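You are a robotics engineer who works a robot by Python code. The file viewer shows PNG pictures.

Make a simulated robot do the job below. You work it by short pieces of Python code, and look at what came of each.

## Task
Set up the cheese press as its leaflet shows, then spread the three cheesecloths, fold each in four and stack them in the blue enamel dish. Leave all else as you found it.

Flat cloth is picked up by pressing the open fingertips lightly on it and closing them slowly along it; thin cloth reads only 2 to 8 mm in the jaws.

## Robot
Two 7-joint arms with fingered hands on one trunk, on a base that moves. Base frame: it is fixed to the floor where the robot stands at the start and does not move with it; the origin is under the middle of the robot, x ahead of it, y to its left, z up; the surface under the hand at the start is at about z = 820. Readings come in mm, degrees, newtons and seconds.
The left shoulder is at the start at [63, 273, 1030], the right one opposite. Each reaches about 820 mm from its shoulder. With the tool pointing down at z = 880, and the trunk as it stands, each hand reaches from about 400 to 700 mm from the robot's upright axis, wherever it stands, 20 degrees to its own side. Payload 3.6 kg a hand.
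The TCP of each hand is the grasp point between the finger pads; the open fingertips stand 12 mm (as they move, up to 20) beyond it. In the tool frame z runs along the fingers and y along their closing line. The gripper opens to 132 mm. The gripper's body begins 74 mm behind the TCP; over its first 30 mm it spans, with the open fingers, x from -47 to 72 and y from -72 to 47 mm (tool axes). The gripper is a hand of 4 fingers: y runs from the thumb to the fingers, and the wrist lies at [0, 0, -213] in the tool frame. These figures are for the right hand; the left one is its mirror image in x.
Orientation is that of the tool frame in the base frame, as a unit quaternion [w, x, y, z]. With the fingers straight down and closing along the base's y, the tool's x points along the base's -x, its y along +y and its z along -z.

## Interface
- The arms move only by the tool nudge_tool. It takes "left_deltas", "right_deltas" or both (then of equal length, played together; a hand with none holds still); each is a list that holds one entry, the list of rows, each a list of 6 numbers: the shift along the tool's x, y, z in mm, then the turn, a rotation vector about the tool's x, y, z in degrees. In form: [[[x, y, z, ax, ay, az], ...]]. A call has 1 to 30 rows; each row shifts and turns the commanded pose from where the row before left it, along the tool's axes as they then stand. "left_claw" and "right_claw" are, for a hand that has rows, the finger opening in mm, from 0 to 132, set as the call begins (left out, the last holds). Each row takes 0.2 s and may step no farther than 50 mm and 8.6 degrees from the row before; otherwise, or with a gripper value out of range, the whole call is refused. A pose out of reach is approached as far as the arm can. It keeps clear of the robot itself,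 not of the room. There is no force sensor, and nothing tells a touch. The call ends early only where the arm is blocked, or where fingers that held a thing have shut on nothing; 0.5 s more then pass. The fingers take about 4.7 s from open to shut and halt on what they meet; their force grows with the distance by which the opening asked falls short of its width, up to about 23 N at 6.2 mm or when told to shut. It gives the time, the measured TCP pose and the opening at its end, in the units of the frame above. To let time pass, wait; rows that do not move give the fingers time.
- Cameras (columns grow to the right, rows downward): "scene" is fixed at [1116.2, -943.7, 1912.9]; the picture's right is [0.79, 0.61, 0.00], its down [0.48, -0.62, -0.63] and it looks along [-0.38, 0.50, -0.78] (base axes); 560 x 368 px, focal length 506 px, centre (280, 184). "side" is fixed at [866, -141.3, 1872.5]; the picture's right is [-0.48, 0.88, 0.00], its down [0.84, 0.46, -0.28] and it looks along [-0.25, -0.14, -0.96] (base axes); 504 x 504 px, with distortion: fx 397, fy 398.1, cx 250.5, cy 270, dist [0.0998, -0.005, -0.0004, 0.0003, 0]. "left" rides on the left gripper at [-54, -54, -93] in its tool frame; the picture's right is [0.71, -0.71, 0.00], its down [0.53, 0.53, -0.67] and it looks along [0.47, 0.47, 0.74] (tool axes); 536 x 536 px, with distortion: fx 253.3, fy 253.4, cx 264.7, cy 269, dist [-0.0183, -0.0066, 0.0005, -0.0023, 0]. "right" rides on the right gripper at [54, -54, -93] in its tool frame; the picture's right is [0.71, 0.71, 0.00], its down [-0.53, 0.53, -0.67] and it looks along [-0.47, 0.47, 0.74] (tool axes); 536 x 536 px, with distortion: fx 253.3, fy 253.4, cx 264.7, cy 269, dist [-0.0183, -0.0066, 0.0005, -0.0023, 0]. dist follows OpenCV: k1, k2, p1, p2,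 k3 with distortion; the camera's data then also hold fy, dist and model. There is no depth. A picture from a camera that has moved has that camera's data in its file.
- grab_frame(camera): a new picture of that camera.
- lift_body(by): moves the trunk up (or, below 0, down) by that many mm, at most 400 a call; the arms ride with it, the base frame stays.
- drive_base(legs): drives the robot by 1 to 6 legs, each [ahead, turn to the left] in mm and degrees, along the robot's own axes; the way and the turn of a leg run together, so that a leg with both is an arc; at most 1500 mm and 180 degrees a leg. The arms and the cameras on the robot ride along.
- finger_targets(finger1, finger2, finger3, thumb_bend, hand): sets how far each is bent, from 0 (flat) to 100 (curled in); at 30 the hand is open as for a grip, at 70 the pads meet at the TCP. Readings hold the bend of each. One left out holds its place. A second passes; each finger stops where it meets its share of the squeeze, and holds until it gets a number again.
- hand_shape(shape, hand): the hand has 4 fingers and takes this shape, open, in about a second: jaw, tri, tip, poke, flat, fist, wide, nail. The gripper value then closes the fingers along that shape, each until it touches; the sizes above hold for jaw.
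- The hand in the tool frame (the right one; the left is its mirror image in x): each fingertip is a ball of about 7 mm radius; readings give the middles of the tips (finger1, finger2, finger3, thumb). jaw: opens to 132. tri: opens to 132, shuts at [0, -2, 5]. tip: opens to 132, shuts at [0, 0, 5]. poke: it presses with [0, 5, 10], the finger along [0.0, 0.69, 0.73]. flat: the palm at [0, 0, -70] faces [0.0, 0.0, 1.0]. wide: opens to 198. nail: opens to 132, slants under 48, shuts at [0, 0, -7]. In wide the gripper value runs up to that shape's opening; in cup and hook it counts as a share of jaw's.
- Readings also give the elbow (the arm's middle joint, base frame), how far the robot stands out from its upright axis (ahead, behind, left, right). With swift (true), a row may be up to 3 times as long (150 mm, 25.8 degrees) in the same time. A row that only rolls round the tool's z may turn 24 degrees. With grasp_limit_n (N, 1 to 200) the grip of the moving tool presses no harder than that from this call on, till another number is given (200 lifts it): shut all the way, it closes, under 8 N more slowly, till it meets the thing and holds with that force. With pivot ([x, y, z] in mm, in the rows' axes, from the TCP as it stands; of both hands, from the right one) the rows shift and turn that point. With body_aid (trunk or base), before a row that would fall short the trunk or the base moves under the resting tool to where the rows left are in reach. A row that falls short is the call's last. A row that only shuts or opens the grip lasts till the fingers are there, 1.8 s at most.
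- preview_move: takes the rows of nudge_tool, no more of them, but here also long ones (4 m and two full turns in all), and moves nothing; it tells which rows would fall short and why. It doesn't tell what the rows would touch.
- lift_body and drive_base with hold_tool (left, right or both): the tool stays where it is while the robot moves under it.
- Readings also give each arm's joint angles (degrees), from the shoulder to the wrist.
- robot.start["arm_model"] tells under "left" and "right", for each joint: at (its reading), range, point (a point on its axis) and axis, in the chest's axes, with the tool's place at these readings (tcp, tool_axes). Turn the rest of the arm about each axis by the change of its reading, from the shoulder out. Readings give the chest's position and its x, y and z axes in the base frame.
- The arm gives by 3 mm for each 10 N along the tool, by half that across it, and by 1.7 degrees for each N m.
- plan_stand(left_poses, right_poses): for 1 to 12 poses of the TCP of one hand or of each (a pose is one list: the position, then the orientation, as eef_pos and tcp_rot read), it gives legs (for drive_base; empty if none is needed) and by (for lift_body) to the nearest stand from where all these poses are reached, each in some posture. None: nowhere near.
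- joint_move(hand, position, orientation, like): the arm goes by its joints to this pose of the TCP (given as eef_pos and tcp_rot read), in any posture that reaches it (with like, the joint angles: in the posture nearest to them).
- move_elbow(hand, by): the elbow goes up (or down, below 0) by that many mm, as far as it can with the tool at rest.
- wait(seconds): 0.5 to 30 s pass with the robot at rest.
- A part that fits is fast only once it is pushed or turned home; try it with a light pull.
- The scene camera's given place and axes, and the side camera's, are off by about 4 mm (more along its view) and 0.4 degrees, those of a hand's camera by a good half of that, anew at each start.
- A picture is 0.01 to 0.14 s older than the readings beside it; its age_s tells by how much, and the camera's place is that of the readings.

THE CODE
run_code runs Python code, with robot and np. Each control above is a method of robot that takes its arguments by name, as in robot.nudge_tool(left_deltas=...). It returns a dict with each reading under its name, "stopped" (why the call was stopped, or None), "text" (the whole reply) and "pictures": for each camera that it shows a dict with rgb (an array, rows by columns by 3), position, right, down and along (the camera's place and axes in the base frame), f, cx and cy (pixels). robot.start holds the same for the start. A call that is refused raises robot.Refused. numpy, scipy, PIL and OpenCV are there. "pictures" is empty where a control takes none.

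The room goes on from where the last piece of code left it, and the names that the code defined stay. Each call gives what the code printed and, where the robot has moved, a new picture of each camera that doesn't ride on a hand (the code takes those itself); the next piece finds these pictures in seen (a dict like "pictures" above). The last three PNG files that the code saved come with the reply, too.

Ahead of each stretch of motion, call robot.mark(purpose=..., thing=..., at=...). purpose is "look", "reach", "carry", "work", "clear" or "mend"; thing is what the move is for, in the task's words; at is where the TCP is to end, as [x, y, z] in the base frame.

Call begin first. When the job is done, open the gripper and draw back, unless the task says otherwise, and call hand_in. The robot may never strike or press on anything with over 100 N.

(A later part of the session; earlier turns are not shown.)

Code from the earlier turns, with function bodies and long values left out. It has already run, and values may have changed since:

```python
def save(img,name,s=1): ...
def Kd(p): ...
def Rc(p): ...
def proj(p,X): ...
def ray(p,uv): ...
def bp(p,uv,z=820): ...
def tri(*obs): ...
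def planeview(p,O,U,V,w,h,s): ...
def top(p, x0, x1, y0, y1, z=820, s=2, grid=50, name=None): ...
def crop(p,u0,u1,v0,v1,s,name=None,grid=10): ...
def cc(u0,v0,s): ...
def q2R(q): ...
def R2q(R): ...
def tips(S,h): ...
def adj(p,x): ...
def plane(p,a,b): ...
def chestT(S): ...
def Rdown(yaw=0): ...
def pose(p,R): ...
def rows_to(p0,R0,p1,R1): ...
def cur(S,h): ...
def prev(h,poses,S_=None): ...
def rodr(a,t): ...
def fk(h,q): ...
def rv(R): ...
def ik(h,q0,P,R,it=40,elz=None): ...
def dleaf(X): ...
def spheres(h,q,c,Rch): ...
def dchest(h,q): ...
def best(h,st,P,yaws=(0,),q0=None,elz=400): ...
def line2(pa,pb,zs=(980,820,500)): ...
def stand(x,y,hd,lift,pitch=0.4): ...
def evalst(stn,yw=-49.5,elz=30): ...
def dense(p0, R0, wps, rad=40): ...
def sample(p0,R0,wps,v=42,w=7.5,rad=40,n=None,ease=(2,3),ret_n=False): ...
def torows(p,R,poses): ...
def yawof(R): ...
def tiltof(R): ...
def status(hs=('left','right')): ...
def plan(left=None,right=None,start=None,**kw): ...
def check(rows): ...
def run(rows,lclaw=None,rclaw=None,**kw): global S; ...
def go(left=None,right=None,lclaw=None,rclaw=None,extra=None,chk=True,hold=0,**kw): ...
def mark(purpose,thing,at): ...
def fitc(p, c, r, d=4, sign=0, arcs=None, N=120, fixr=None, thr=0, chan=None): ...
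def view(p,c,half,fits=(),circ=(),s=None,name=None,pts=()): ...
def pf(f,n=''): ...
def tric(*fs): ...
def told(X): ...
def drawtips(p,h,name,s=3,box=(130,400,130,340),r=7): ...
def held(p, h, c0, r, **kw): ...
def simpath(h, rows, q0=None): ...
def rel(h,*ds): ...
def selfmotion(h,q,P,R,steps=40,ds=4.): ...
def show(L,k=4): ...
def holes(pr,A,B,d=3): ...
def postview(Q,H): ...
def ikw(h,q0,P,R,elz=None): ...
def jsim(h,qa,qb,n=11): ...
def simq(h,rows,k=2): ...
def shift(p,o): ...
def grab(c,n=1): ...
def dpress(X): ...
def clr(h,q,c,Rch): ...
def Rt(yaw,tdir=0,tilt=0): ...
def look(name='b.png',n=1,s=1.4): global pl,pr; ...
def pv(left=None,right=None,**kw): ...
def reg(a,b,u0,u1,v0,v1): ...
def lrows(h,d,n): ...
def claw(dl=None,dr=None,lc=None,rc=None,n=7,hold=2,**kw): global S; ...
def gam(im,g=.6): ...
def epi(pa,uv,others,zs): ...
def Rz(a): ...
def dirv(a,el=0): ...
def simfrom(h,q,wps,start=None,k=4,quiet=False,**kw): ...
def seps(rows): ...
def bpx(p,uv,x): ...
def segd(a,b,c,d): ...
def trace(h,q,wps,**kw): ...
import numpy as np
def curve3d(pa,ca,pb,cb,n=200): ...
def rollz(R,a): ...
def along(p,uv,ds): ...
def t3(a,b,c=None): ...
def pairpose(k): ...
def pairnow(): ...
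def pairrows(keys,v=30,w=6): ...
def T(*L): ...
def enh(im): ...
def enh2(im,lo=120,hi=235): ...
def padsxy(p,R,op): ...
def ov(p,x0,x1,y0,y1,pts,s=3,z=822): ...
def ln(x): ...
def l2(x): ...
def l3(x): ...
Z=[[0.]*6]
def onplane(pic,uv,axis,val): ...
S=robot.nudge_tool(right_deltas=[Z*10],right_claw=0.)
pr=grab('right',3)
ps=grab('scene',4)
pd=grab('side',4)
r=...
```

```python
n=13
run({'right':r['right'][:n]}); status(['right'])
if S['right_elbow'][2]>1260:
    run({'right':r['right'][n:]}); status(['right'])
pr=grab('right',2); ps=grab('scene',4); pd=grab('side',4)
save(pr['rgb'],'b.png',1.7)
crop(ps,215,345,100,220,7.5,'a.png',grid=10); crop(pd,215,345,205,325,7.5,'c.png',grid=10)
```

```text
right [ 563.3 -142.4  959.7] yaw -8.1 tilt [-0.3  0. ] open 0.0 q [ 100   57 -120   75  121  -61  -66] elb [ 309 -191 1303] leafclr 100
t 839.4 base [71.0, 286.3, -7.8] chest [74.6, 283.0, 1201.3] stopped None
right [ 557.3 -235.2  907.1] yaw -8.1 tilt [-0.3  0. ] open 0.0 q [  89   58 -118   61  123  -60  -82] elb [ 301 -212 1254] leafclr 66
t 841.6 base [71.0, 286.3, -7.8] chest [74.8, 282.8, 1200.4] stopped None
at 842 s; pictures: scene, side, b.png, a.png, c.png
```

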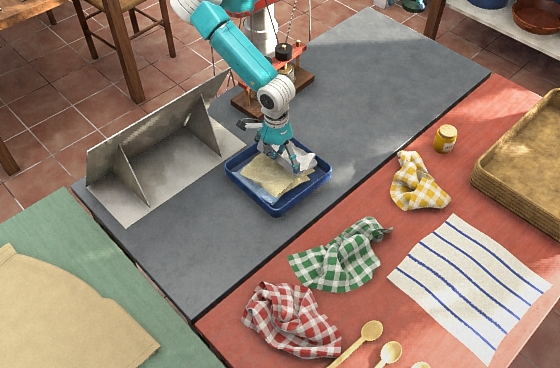

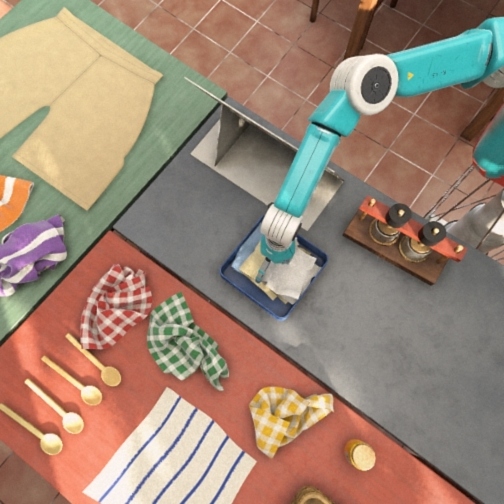

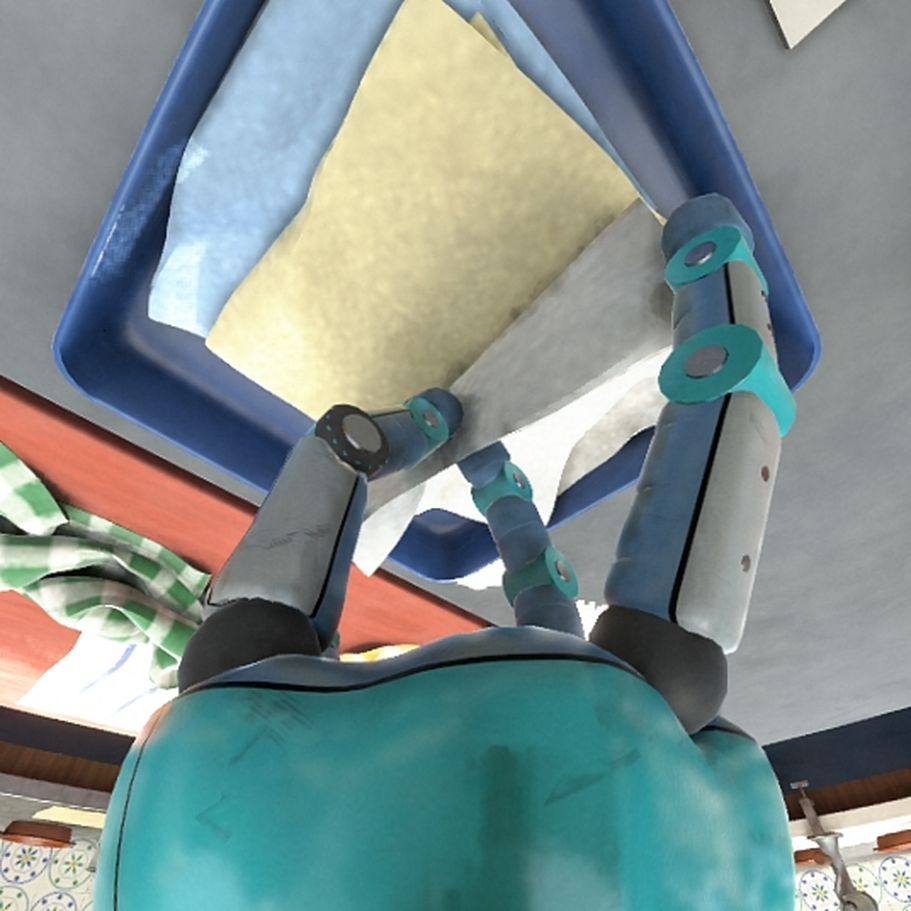

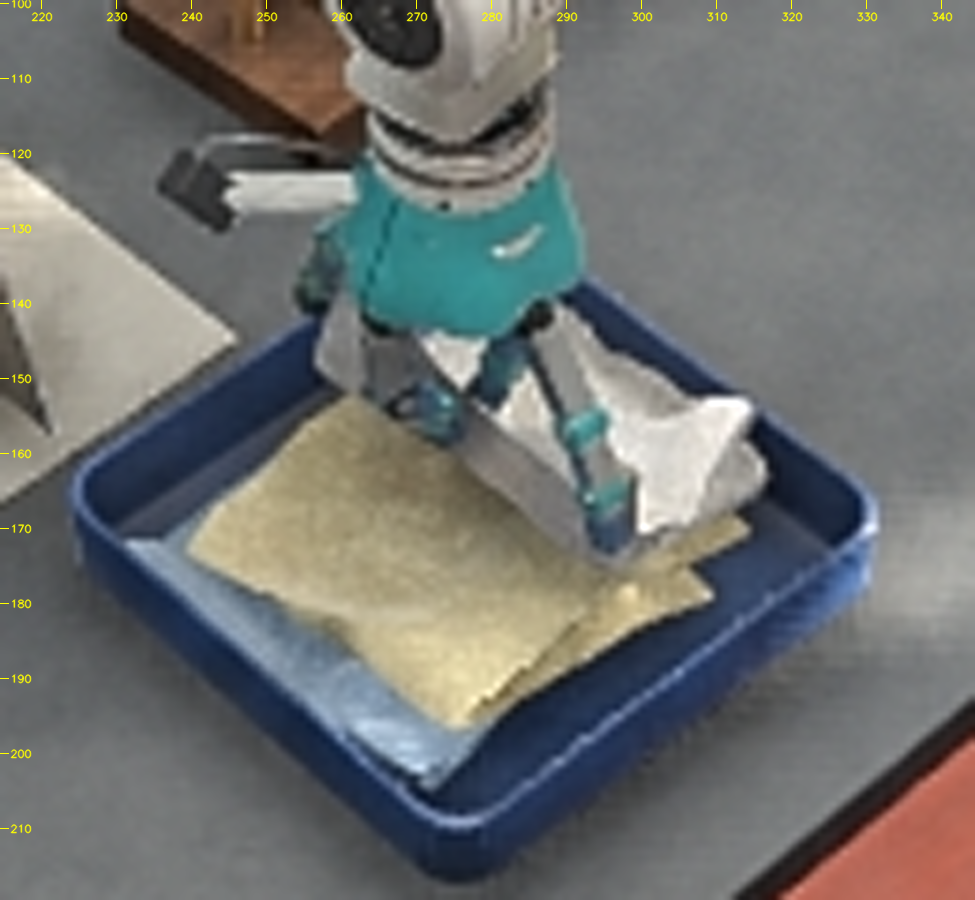

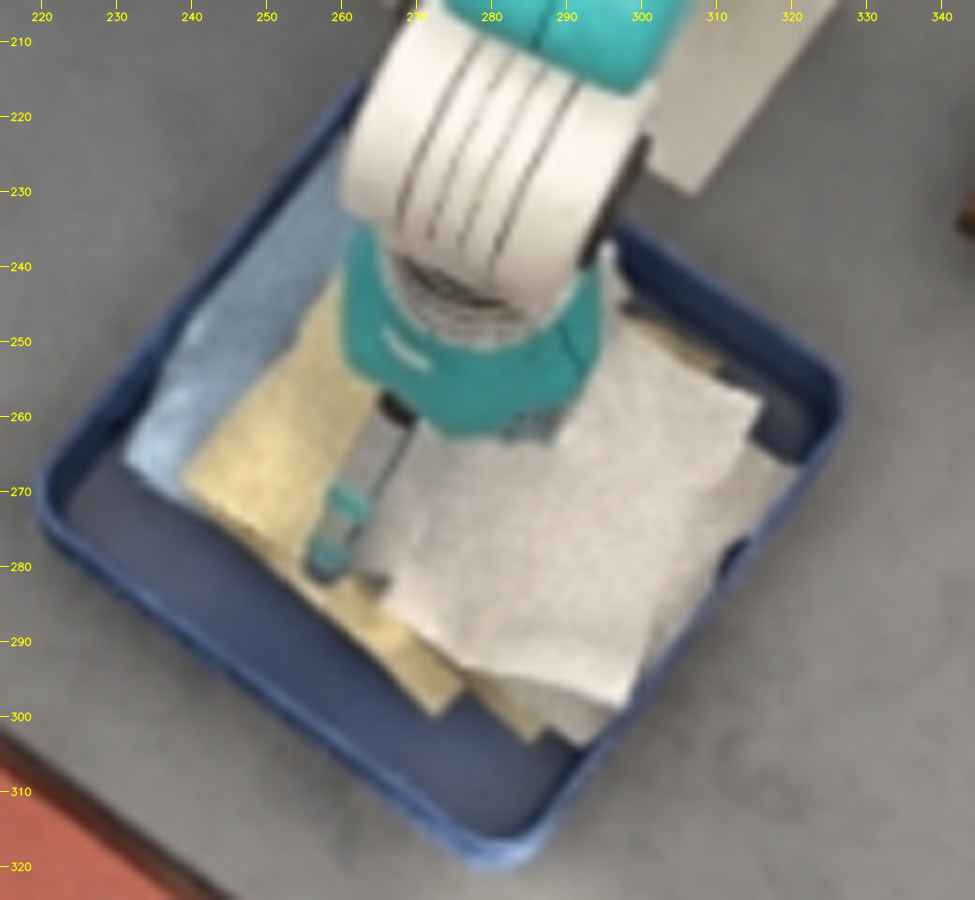

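```python
top(pd,440,700,-360,-90,z=845,s=3.5,grid=20,name='a.png')
print('top far'); T((ps,(314,154)),(pd,(297.5,298.5)))
print('bot far'); T((ps,(316.5,163)),(pd,(292,304)))
print('crest far'); T((ps,(296,175.5)),(pd,(261,280)))
print('crest near'); T((ps,(257,149)),(pr,(377,117)))
for z in (835,845,855): print(np.round(bp(pd,(316,258),z)),np.round(bp(pd,(320,266),z)))
```

```text
top far
[ 619. -134.  861.] [[0.2, 0.1], [0.1, -0.2]]
bot far
[ 633. -140.  839.] [[0.2, 0.1], [0.1, -0.2]]
crest far
[ 628. -238.  876.] [[-1.3, -0.6], [-0.3, 1.5]]
crest near
[ 483. -221.  864.] [[-0.3, 0.2], [0.6, 2.1]]
[ 487. -140.  835.] [ 503. -120.  835.]
[ 491. -139.  845.] [ 506. -120.  845.]
[ 495. -139.  855.] [ 510. -120.  855.]
at 842 s; pictures: a.png
```

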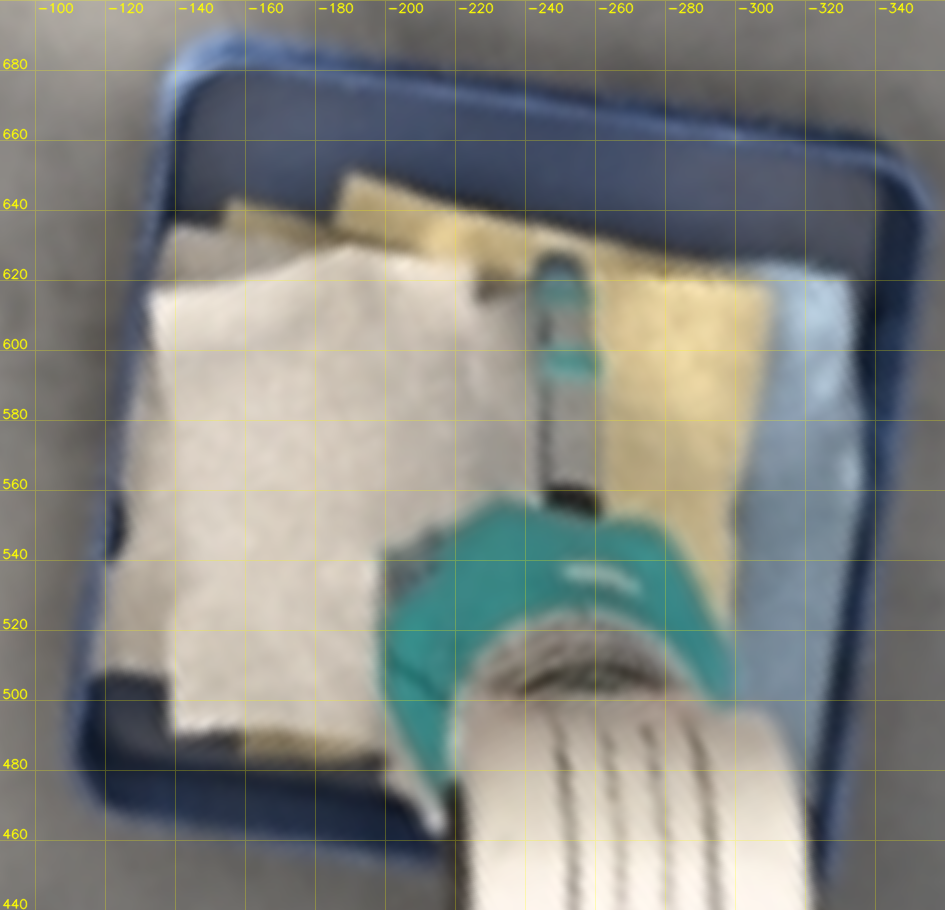

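```python
mark('carry','white cheesecloth',[553,-281,873])
r=pv(right=[((555.5,-262,896),Rt(-8,82,3)),((553,-281,873),Rt(-8,82,6))],v=10)
simq('right',r['right'],3)
run(r); status(['right'])
pr=grab('right',2); ps=grab('scene',4); pd=grab('side',4)
save(pr['rgb'],'b.png',1.7)
crop(ps,215,345,110,220,7.5,'a.png',grid=10); top(pd,440,700,-360,-90,z=845,s=3.5,grid=20,name='c.png');
```

```text
9 every row is in reach
[ 557 -238  906] [  88   58 -118   60  124  -60  -83] [ 301 -213 1250] 63 0
[ 556 -260  896] [  84   59 -115   54  127  -61  -90] [ 298 -218 1233] 50 0
[ 554 -276  878] [  79   57 -113   46  130  -63  -97] [ 299 -218 1210] 33 0
[ 553 -281  873] [  78   56 -112   44  132  -63  -99] [ 300 -217 1202] 26 0
right [ 553.3 -281.5  874. ] yaw -8.1 tilt [1.2 5.8] open 0.0 q [  78   57 -110   45  130  -63  -98] elb [ 296 -220 1205] leafclr 28
t 843.7 base [71.0, 286.3, -7.8] chest [74.7, 282.9, 1200.4] stopped None
at 844 s; pictures: scene, side, b.png, a.png, c.png
```

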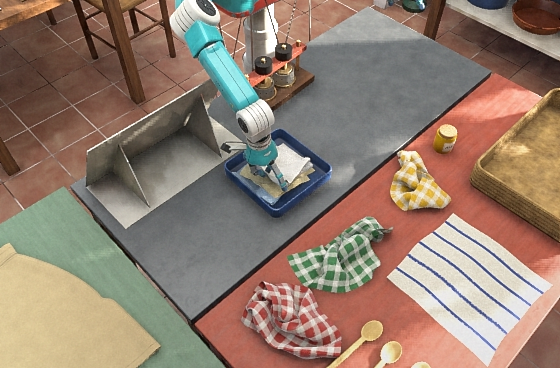

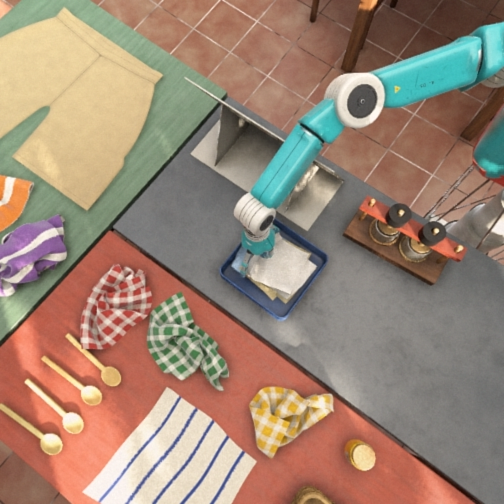

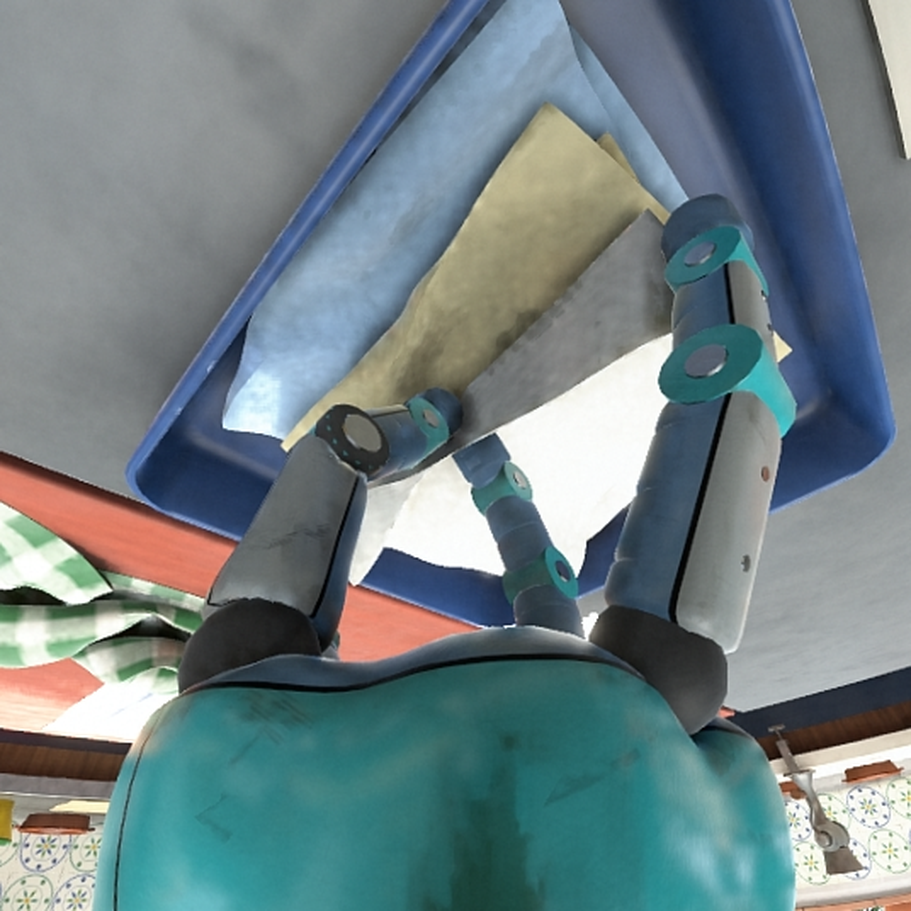

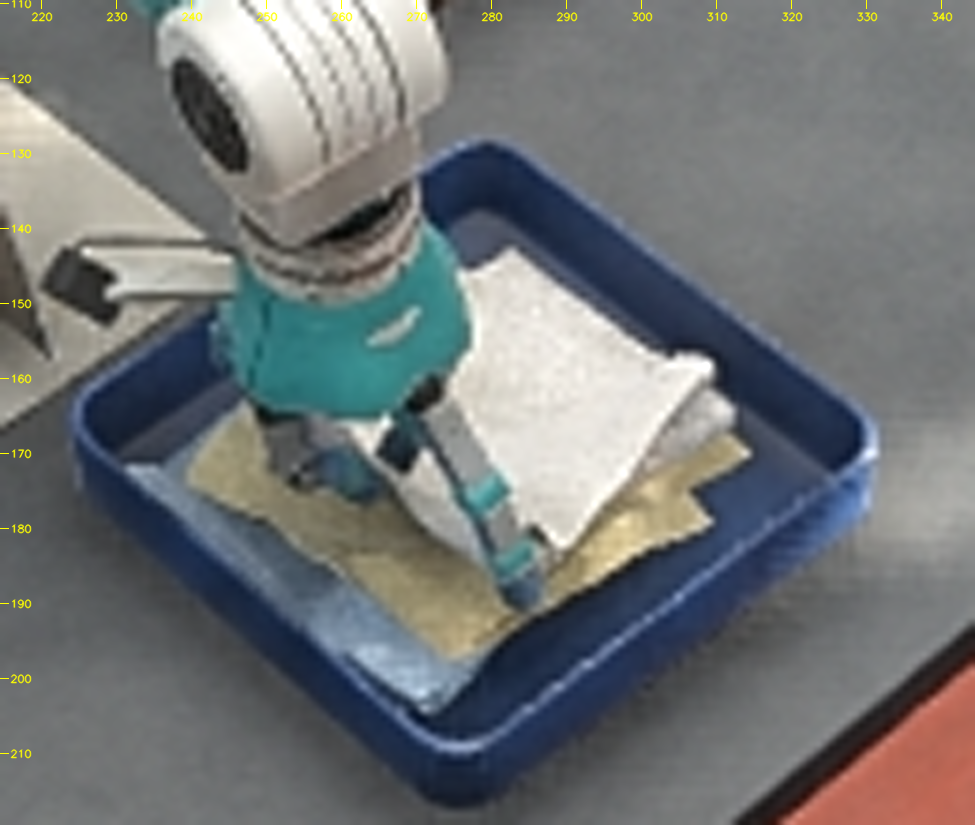

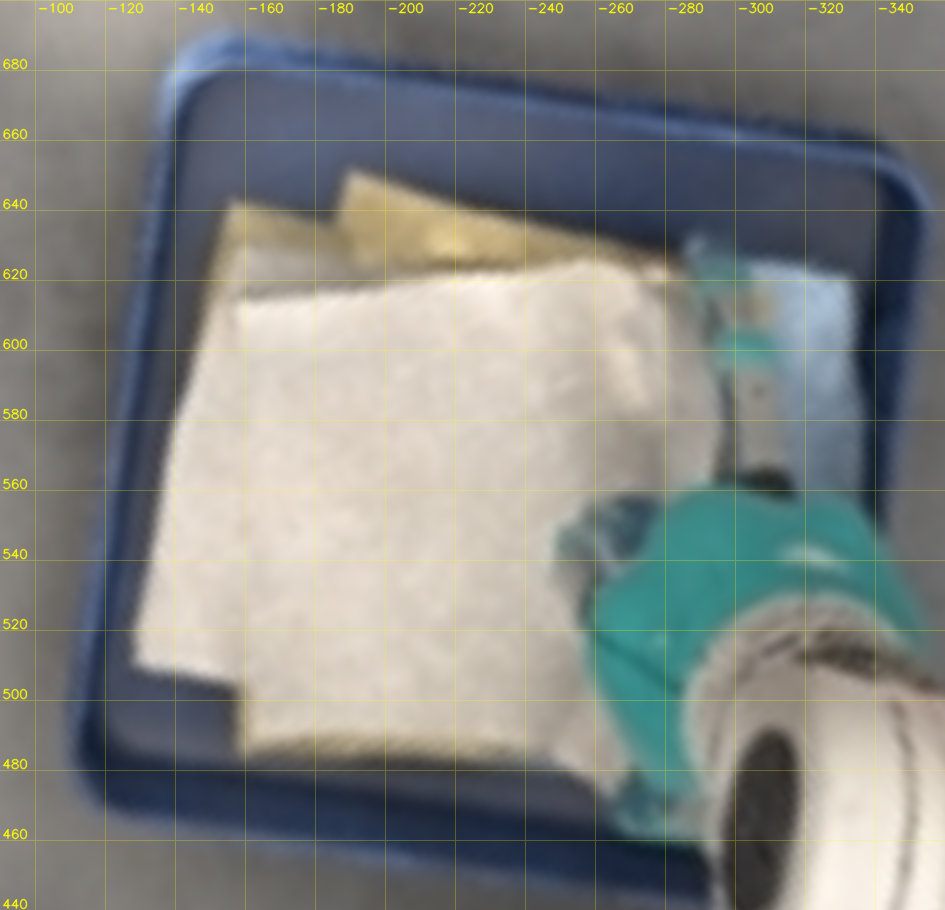

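```python
r=pv(right=[((551.5,-292,871),Rt(-8,82,0))],v=6)
simq('right',r['right'],3)
run(r); status(['right'])
mark('clear','white cheesecloth',[550,-300,872])
S=robot.nudge_tool(right_deltas=[lrows('right',[-1.5,-10,1],4)+Z*2],right_claw=26.); status(['right'])
pr=grab('right',2); ps=grab('scene',4); pd=grab('side',4)
save(pr['rgb'],'b.png',1.7)
crop(ps,215,345,110,220,7.5,'a.png',grid=10); top(pd,440,700,-360,-90,z=845,s=3.5,grid=20,name='c.png');
```

```text
4 every row is in reach
[ 553 -284  873] [  78   57 -111   45  129  -63  -97] [ 298 -218 1203] 27 0
[ 552 -292  871] [  79   56 -114   46  126  -61  -94] [ 301 -215 1208] 29 0
right [ 551.9 -291.4  870.5] yaw -8.1 tilt [-0.1  0. ] open 0.0 q [  79   56 -113   47  125  -62  -93] elb [ 301 -216 1208] leafclr 30
t 844.8 base [71.0, 286.3, -7.8] chest [74.7, 282.9, 1200.4] stopped None
right [ 550.  -301.3  871.1] yaw -8.1 tilt [-0.2  0. ] open 25.9 q [  78   56 -113   44  125  -62  -95] elb [ 299 -217 1205] leafclr 28
t 846.4 base [71.0, 286.3, -7.8] chest [74.7, 282.9, 1200.4] stopped None
at 846 s; pictures: scene, side, b.png, a.png, c.png
```

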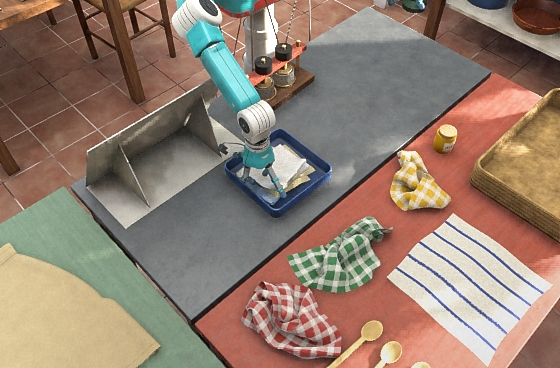

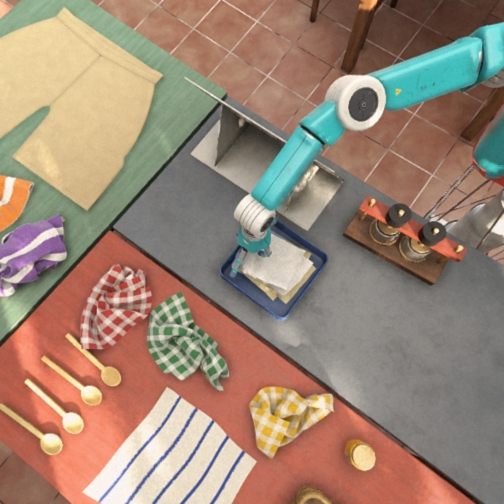

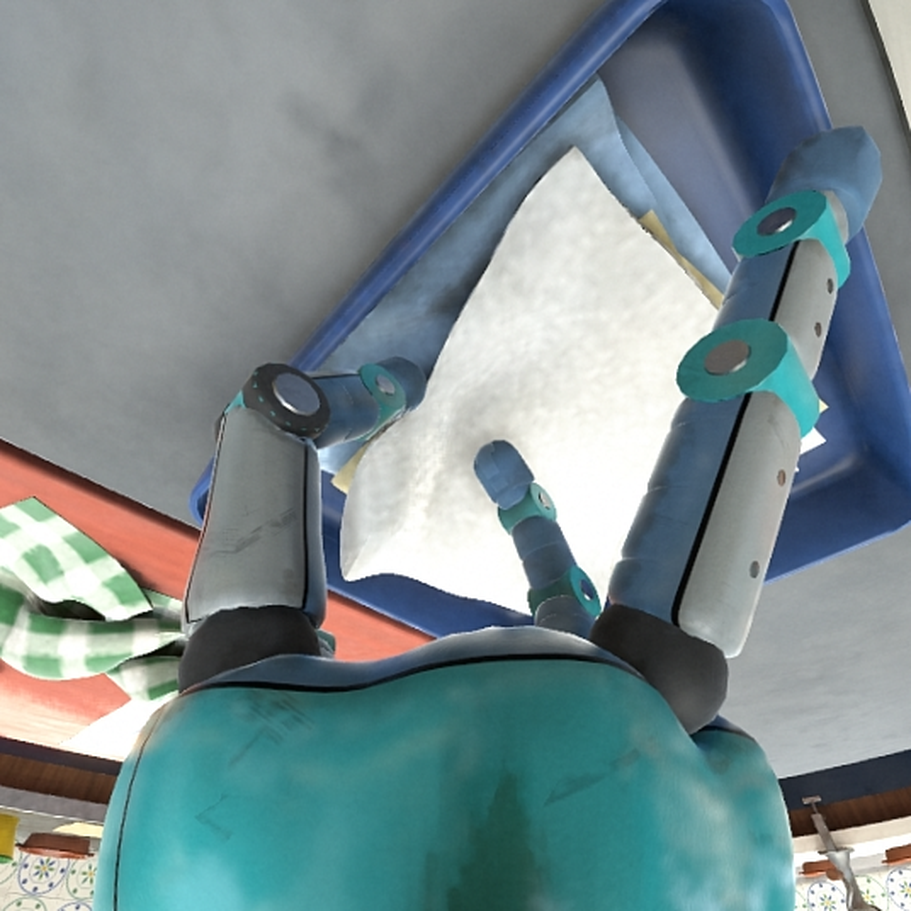

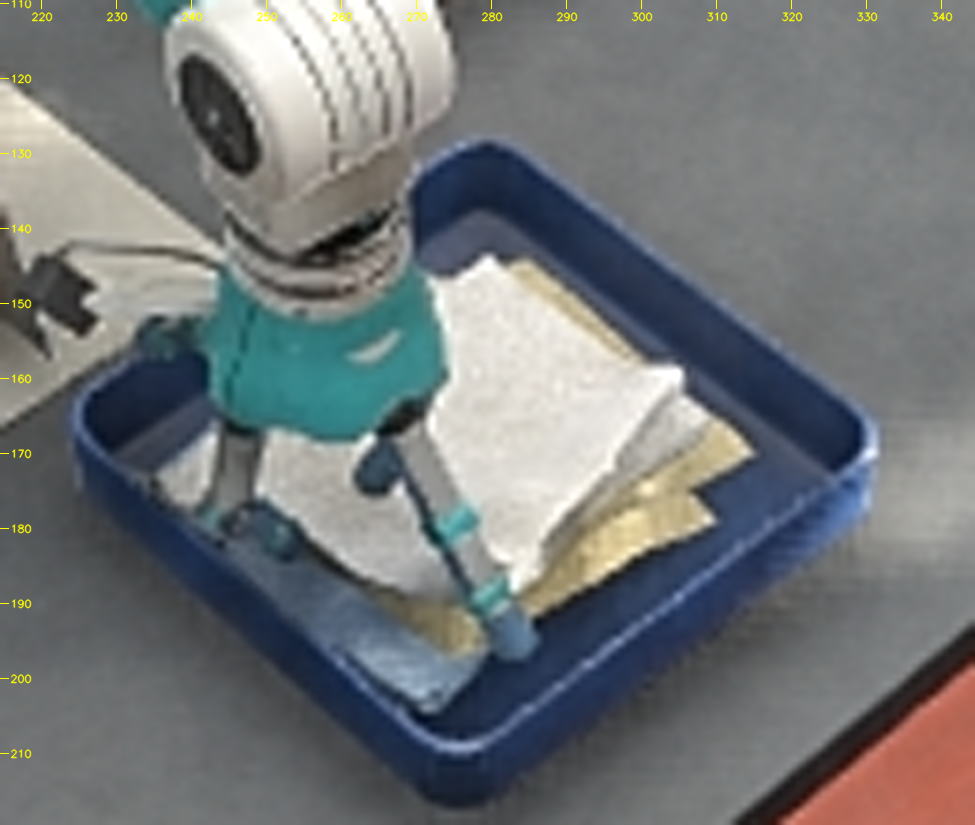

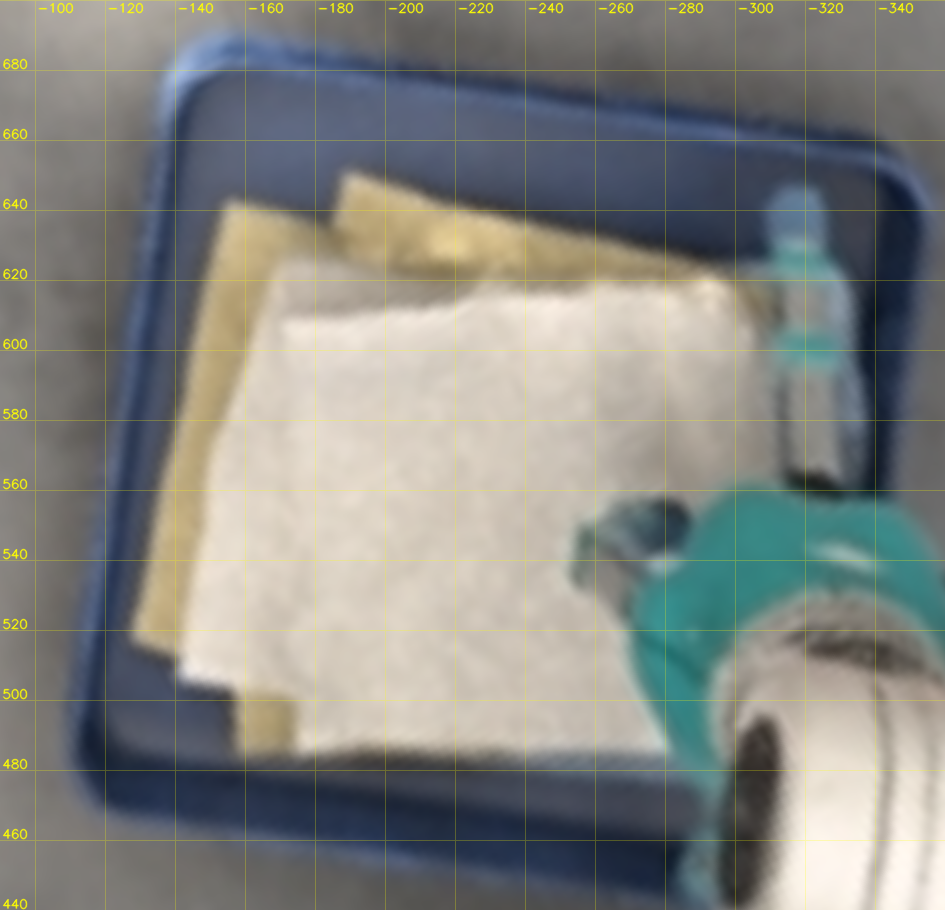

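```python
mark('clear','white cheesecloth',[535,-120,1000])
r=pv(right=[((550,-302,884),Rdown(-8)),((550,-300,935),Rdown(-8)),((535,-215,985),Rdown(-8))],v=12)
simq('right',r['right'],3)
run(r,rclaw=60); status(['right'])
pr=grab('right',3); ps=grab('scene',5); pd=grab('side',5)
save(pr['rgb'],'b.png',1.7)
crop(ps,215,345,110,220,7.5,'a.png',grid=10); top(pr,440,700,-360,-90,z=850,s=3.5,grid=20,name='c.png');
```

```text
16 every row is in reach
[ 550 -302  876] [  79   56 -113   44  125  -63  -95] [ 300 -217 1206] 30 0
[ 550 -301  907] [  83   60 -113   48  124  -65  -94] [ 293 -223 1229] 52 0
[ 548 -288  938] [  88   63 -114   56  123  -66  -90] [ 285 -228 1255] 76 0
[ 543 -261  958] [  92   65 -116   65  121  -65  -83] [ 276 -231 1278] 94 0
[ 538 -231  975] [  97   67 -117   72  119  -65  -77] [ 270 -231 1297] 83 0
[ 535 -215  985] [  99   67 -117   76  118  -65  -73] [ 267 -230 1306] 78 0
right [ 534.2 -215.7  986.1] yaw -7.8 tilt [0.4 0.1] open 59.5 q [ 100   68 -119   77  119  -64  -74] elb [ 265 -230 1312] leafclr 76
t 849.9 base [71.0, 286.3, -7.8] chest [74.6, 283.0, 1201.2] stopped None
at 850 s; pictures: scene, side, b.png, a.png, c.png
```

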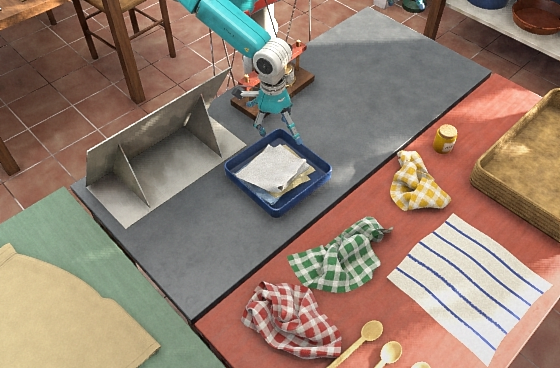

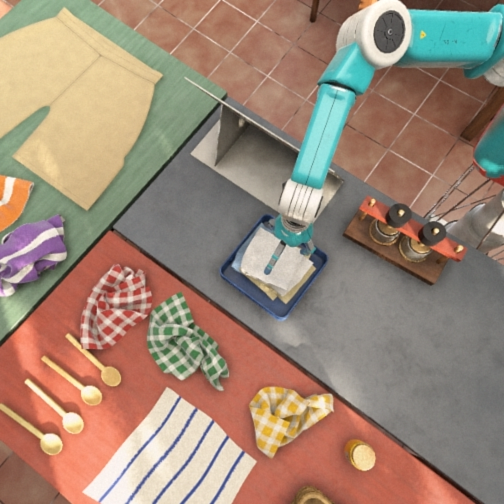

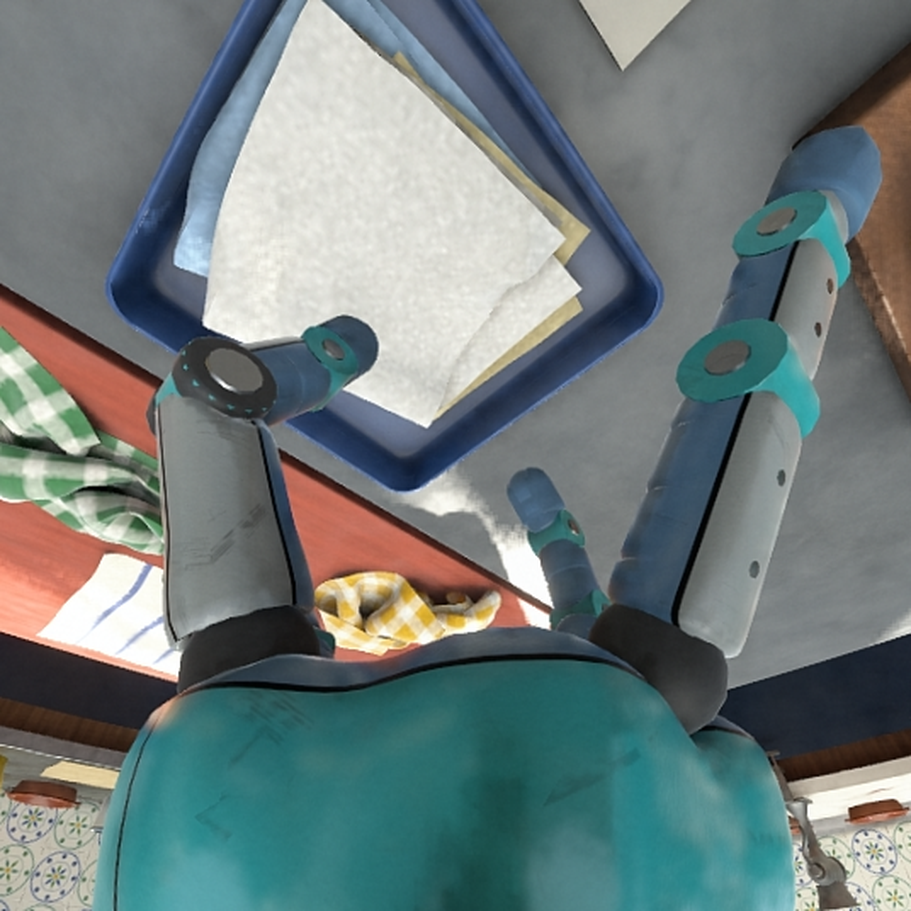

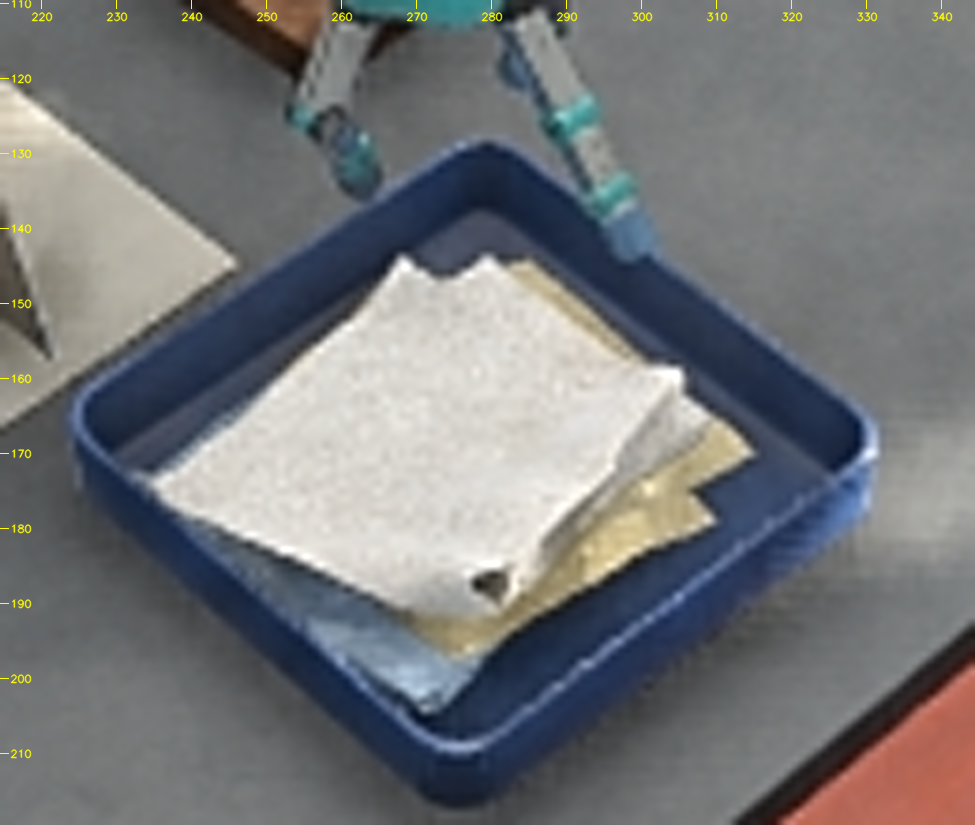

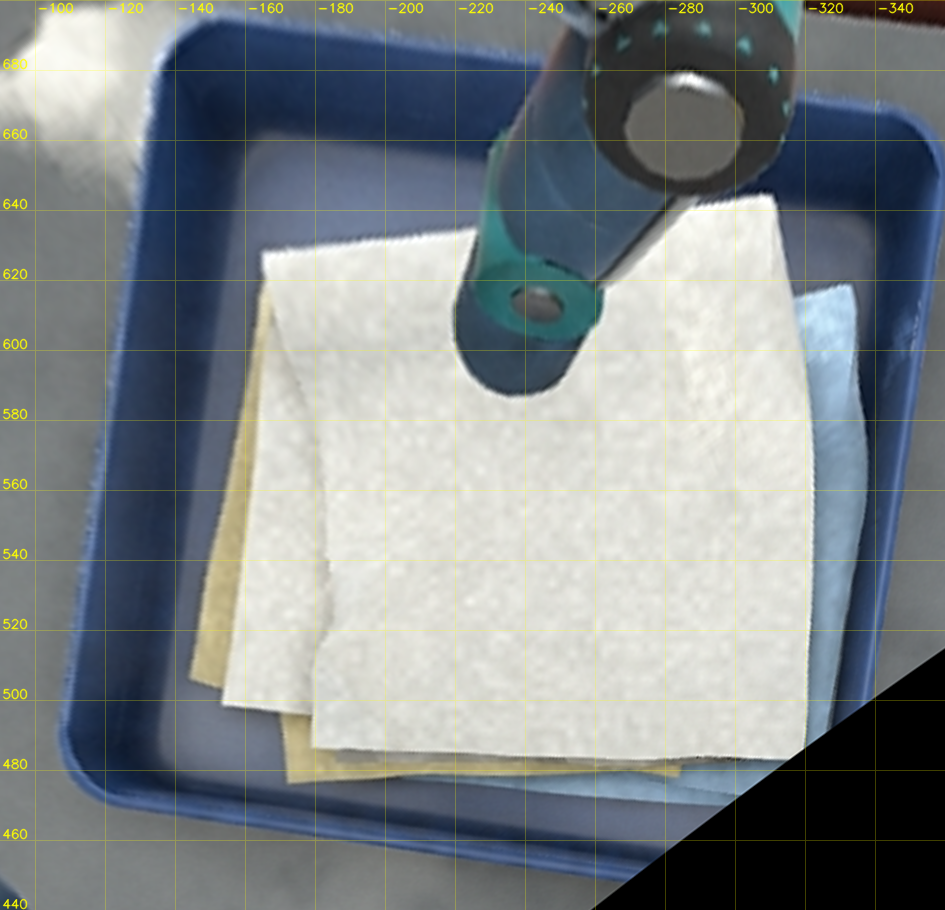

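```python
crop(pd,215,335,210,325,8,'a.png',grid=10)
print('far-right'); T((ps,(282,186)),(pr,(202/1.7,323/1.7)))
print('far-left'); T((ps,(305.3,158.7)),(pr,(428/1.7,427/1.7)))
print('near-left top'); T((ps,(268.3,143.7)),(pr,(564/1.7,238/1.7)))
print('near-left low'); T((ps,(279.7,143.7)),(pr,(582/1.7,290/1.7)))
print('cream a'); T((ps,(285,144.2)),(pr,(582/1.7,309/1.7)))
print('blue far-right'); T((ps,(272,204.5)),(pr,(174/1.7,264/1.7)))
```

```text
far-right
[ 625. -299.  882.] [[-2.5, 1.1], [4.6, 8.1]]
far-left
[ 614. -172.  871.] [[-0.3, 0.4], [0.7, 1.2]]
near-left top
[ 488. -179.  853.] [[-0.7, 0.4], [0.8, 2.8]]
near-left low
[ 502. -142.  832.] [[-0.4, 0.4], [0.7, 1.5]]
cream a
[ 511. -129.  824.] [[-0.5, 0.5], [0.9, 1.8]]
blue far-right
[ 625. -334.  842.] [[-0.7, 0.2], [1.2, 2.2]]
at 850 s; pictures: a.png
```

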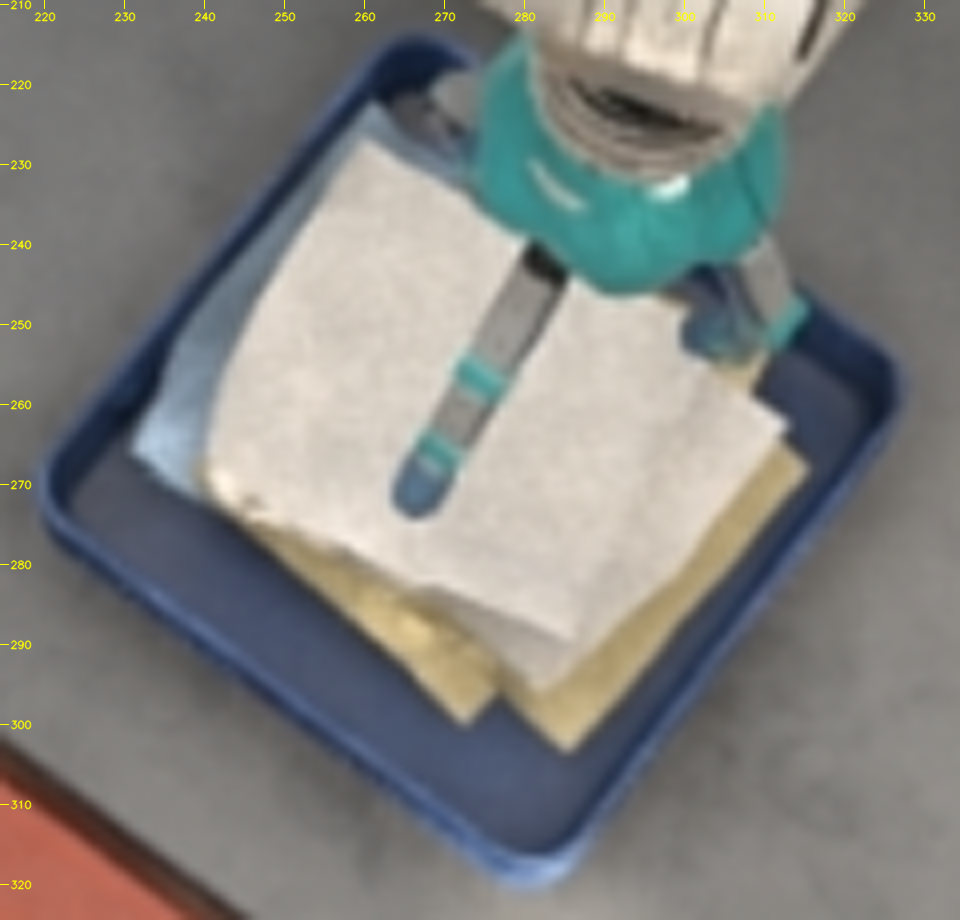

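```python
RQ=Rt(-3,-3,3)
r=pv(right=[((605,-234,930),RQ),((608,-235,900),RQ),((608,-235,856),RQ)],v=14)
simq('right',r['right'],2)
```

```text
14 every row is in reach
[ 538 -217  983] [  99   67 -119   75  119  -64  -75] [ 270 -228 1308] 81 0
[ 557 -222  968] [  96   63 -118   69  121  -63  -79] [ 285 -219 1292] 102 0
[ 578 -227  951] [  92   59 -116   60  122  -63  -84] [ 303 -208 1271] 94 0
[ 598 -232  932] [  88   54 -114   51  124  -63  -90] [ 318 -195 1246] 79 0
[ 607 -235  907] [  84   49 -113   43  125  -63  -93] [ 330 -182 1220] 59 0
[ 608 -235  879] [  81   46 -112   38  126  -62  -95] [ 334 -174 1197] 39 0
[ 608 -235  860] [  78   44 -112   35  126  -62  -97] [ 337 -167 1181] 22 0
[ 608 -235  856] [  78   44 -112   34  126  -62  -97] [ 338 -165 1177] 19 0
at 850 s; pictures: scene, side
```

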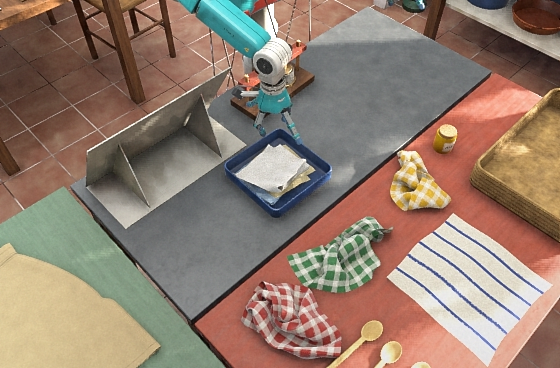

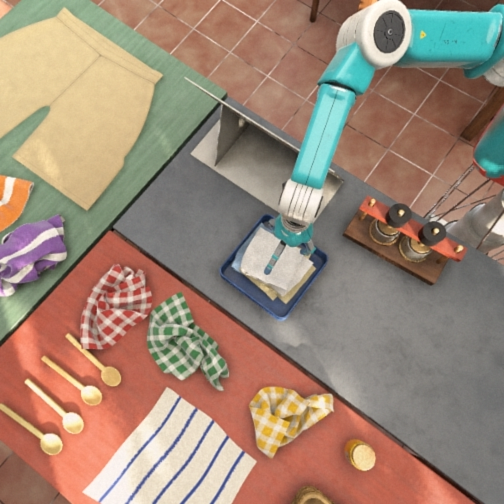

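```python
RQ=Rt(-3,-3,7)
mark('work','stack of cheesecloths',[608,-235,858])
r=pv(right=[((602,-234,940),RQ),((607,-235,905),RQ)],v=16)
run(r,rclaw=96); status(['right'])
S=robot.move_elbow(hand='right',by=35); status(['right'])
r=pv(right=[((608,-235,857),RQ)],v=8); simq('right',r['right'],3)
print(tips(S,'right').round(1))
pr=grab('right',2); save(pr['rgb'],'b.png',1.7)
```

```text
10 every row is in reach
right [ 607.4 -234.4  903.5] yaw -2.9 tilt [ 6.8 -0.2] open 95.4 q [  85   54 -113   51  123  -57  -90] elb [ 317 -197 1230] leafclr 59
t 852.5 base [71.0, 286.3, -7.8] chest [74.8, 282.9, 1200.8] stopped None
right [ 607.1 -234.5  903.9] yaw -3.1 tilt [ 6.8 -0.2] open 95.4 q [  92   49 -134   51  143  -51  -97] elb [ 332 -176 1253] leafclr 76
t 853.5 base [71.0, 286.3, -7.8] chest [74.7, 283.1, 1201.5] stopped None
9 every row is in reach
[ 607 -235  901] [  91   49 -134   50  144  -51  -97] [ 333 -174 1248] 72 0
[ 608 -235  882] [  89   47 -133   48  144  -50  -98] [ 336 -172 1233] 57 0
[ 608 -235  863] [  86   46 -133   45  144  -49  -99] [ 338 -169 1216] 42 0
[ 608 -235  857] [  85   45 -132   44  145  -49  -99] [ 339 -168 1211] 38 0
[[ 512.4 -229.2  900.5]
 [ 610.8 -180.   898.8]
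 [ 699.9 -239.4  922.8]
 [ 604.3 -288.8  899.8]]
at 853 s; pictures: scene, side, b.png
```

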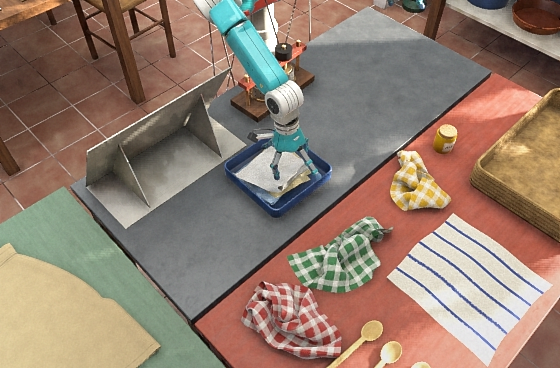

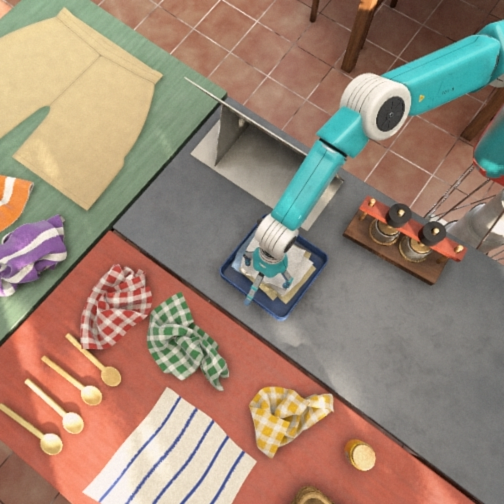

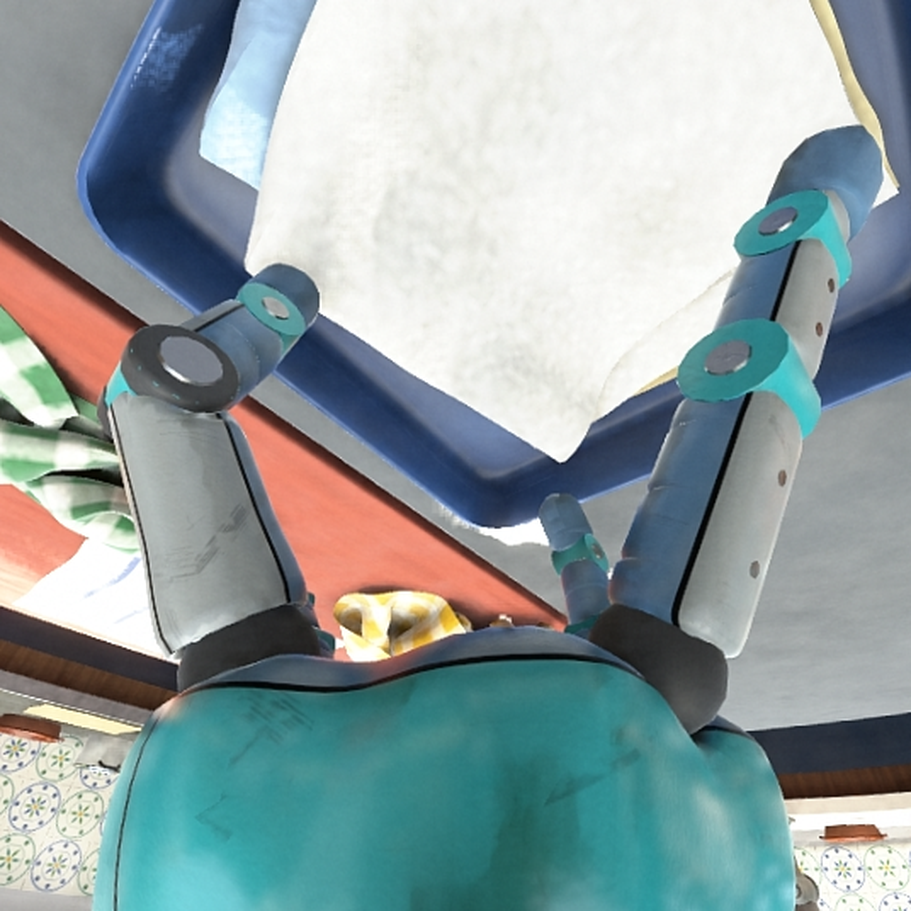

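```python
RQ=Rt(2,2,7)
go(right=[((604,-236,886),RQ),((604,-236,856),RQ)],v=7,hold=2)
print(tips(S,'right').round(1))
pr=grab('right',1); save(pr['rgb'],'b.png',1.7)
ps=grab('scene',3); crop(ps,215,345,110,220,7.5,'a.png',grid=10);
```

```text
right [ 603.8 -235.6  856.3] yaw 1.8 tilt [6.8 0.1] open 95.4 q [  82   49 -118   46  130  -52  -99] elb [ 326 -186 1203] leafclr 30
t 856.1 base [71.0, 286.3, -7.8] chest [74.8, 283.0, 1200.0] stopped None
[[ 509.  -238.4  852.9]
 [ 602.8 -181.   850.9]
 [ 696.7 -232.4  875.2]
 [ 605.7 -290.   852.5]]
at 856 s; pictures: scene, side, b.png, a.png
```

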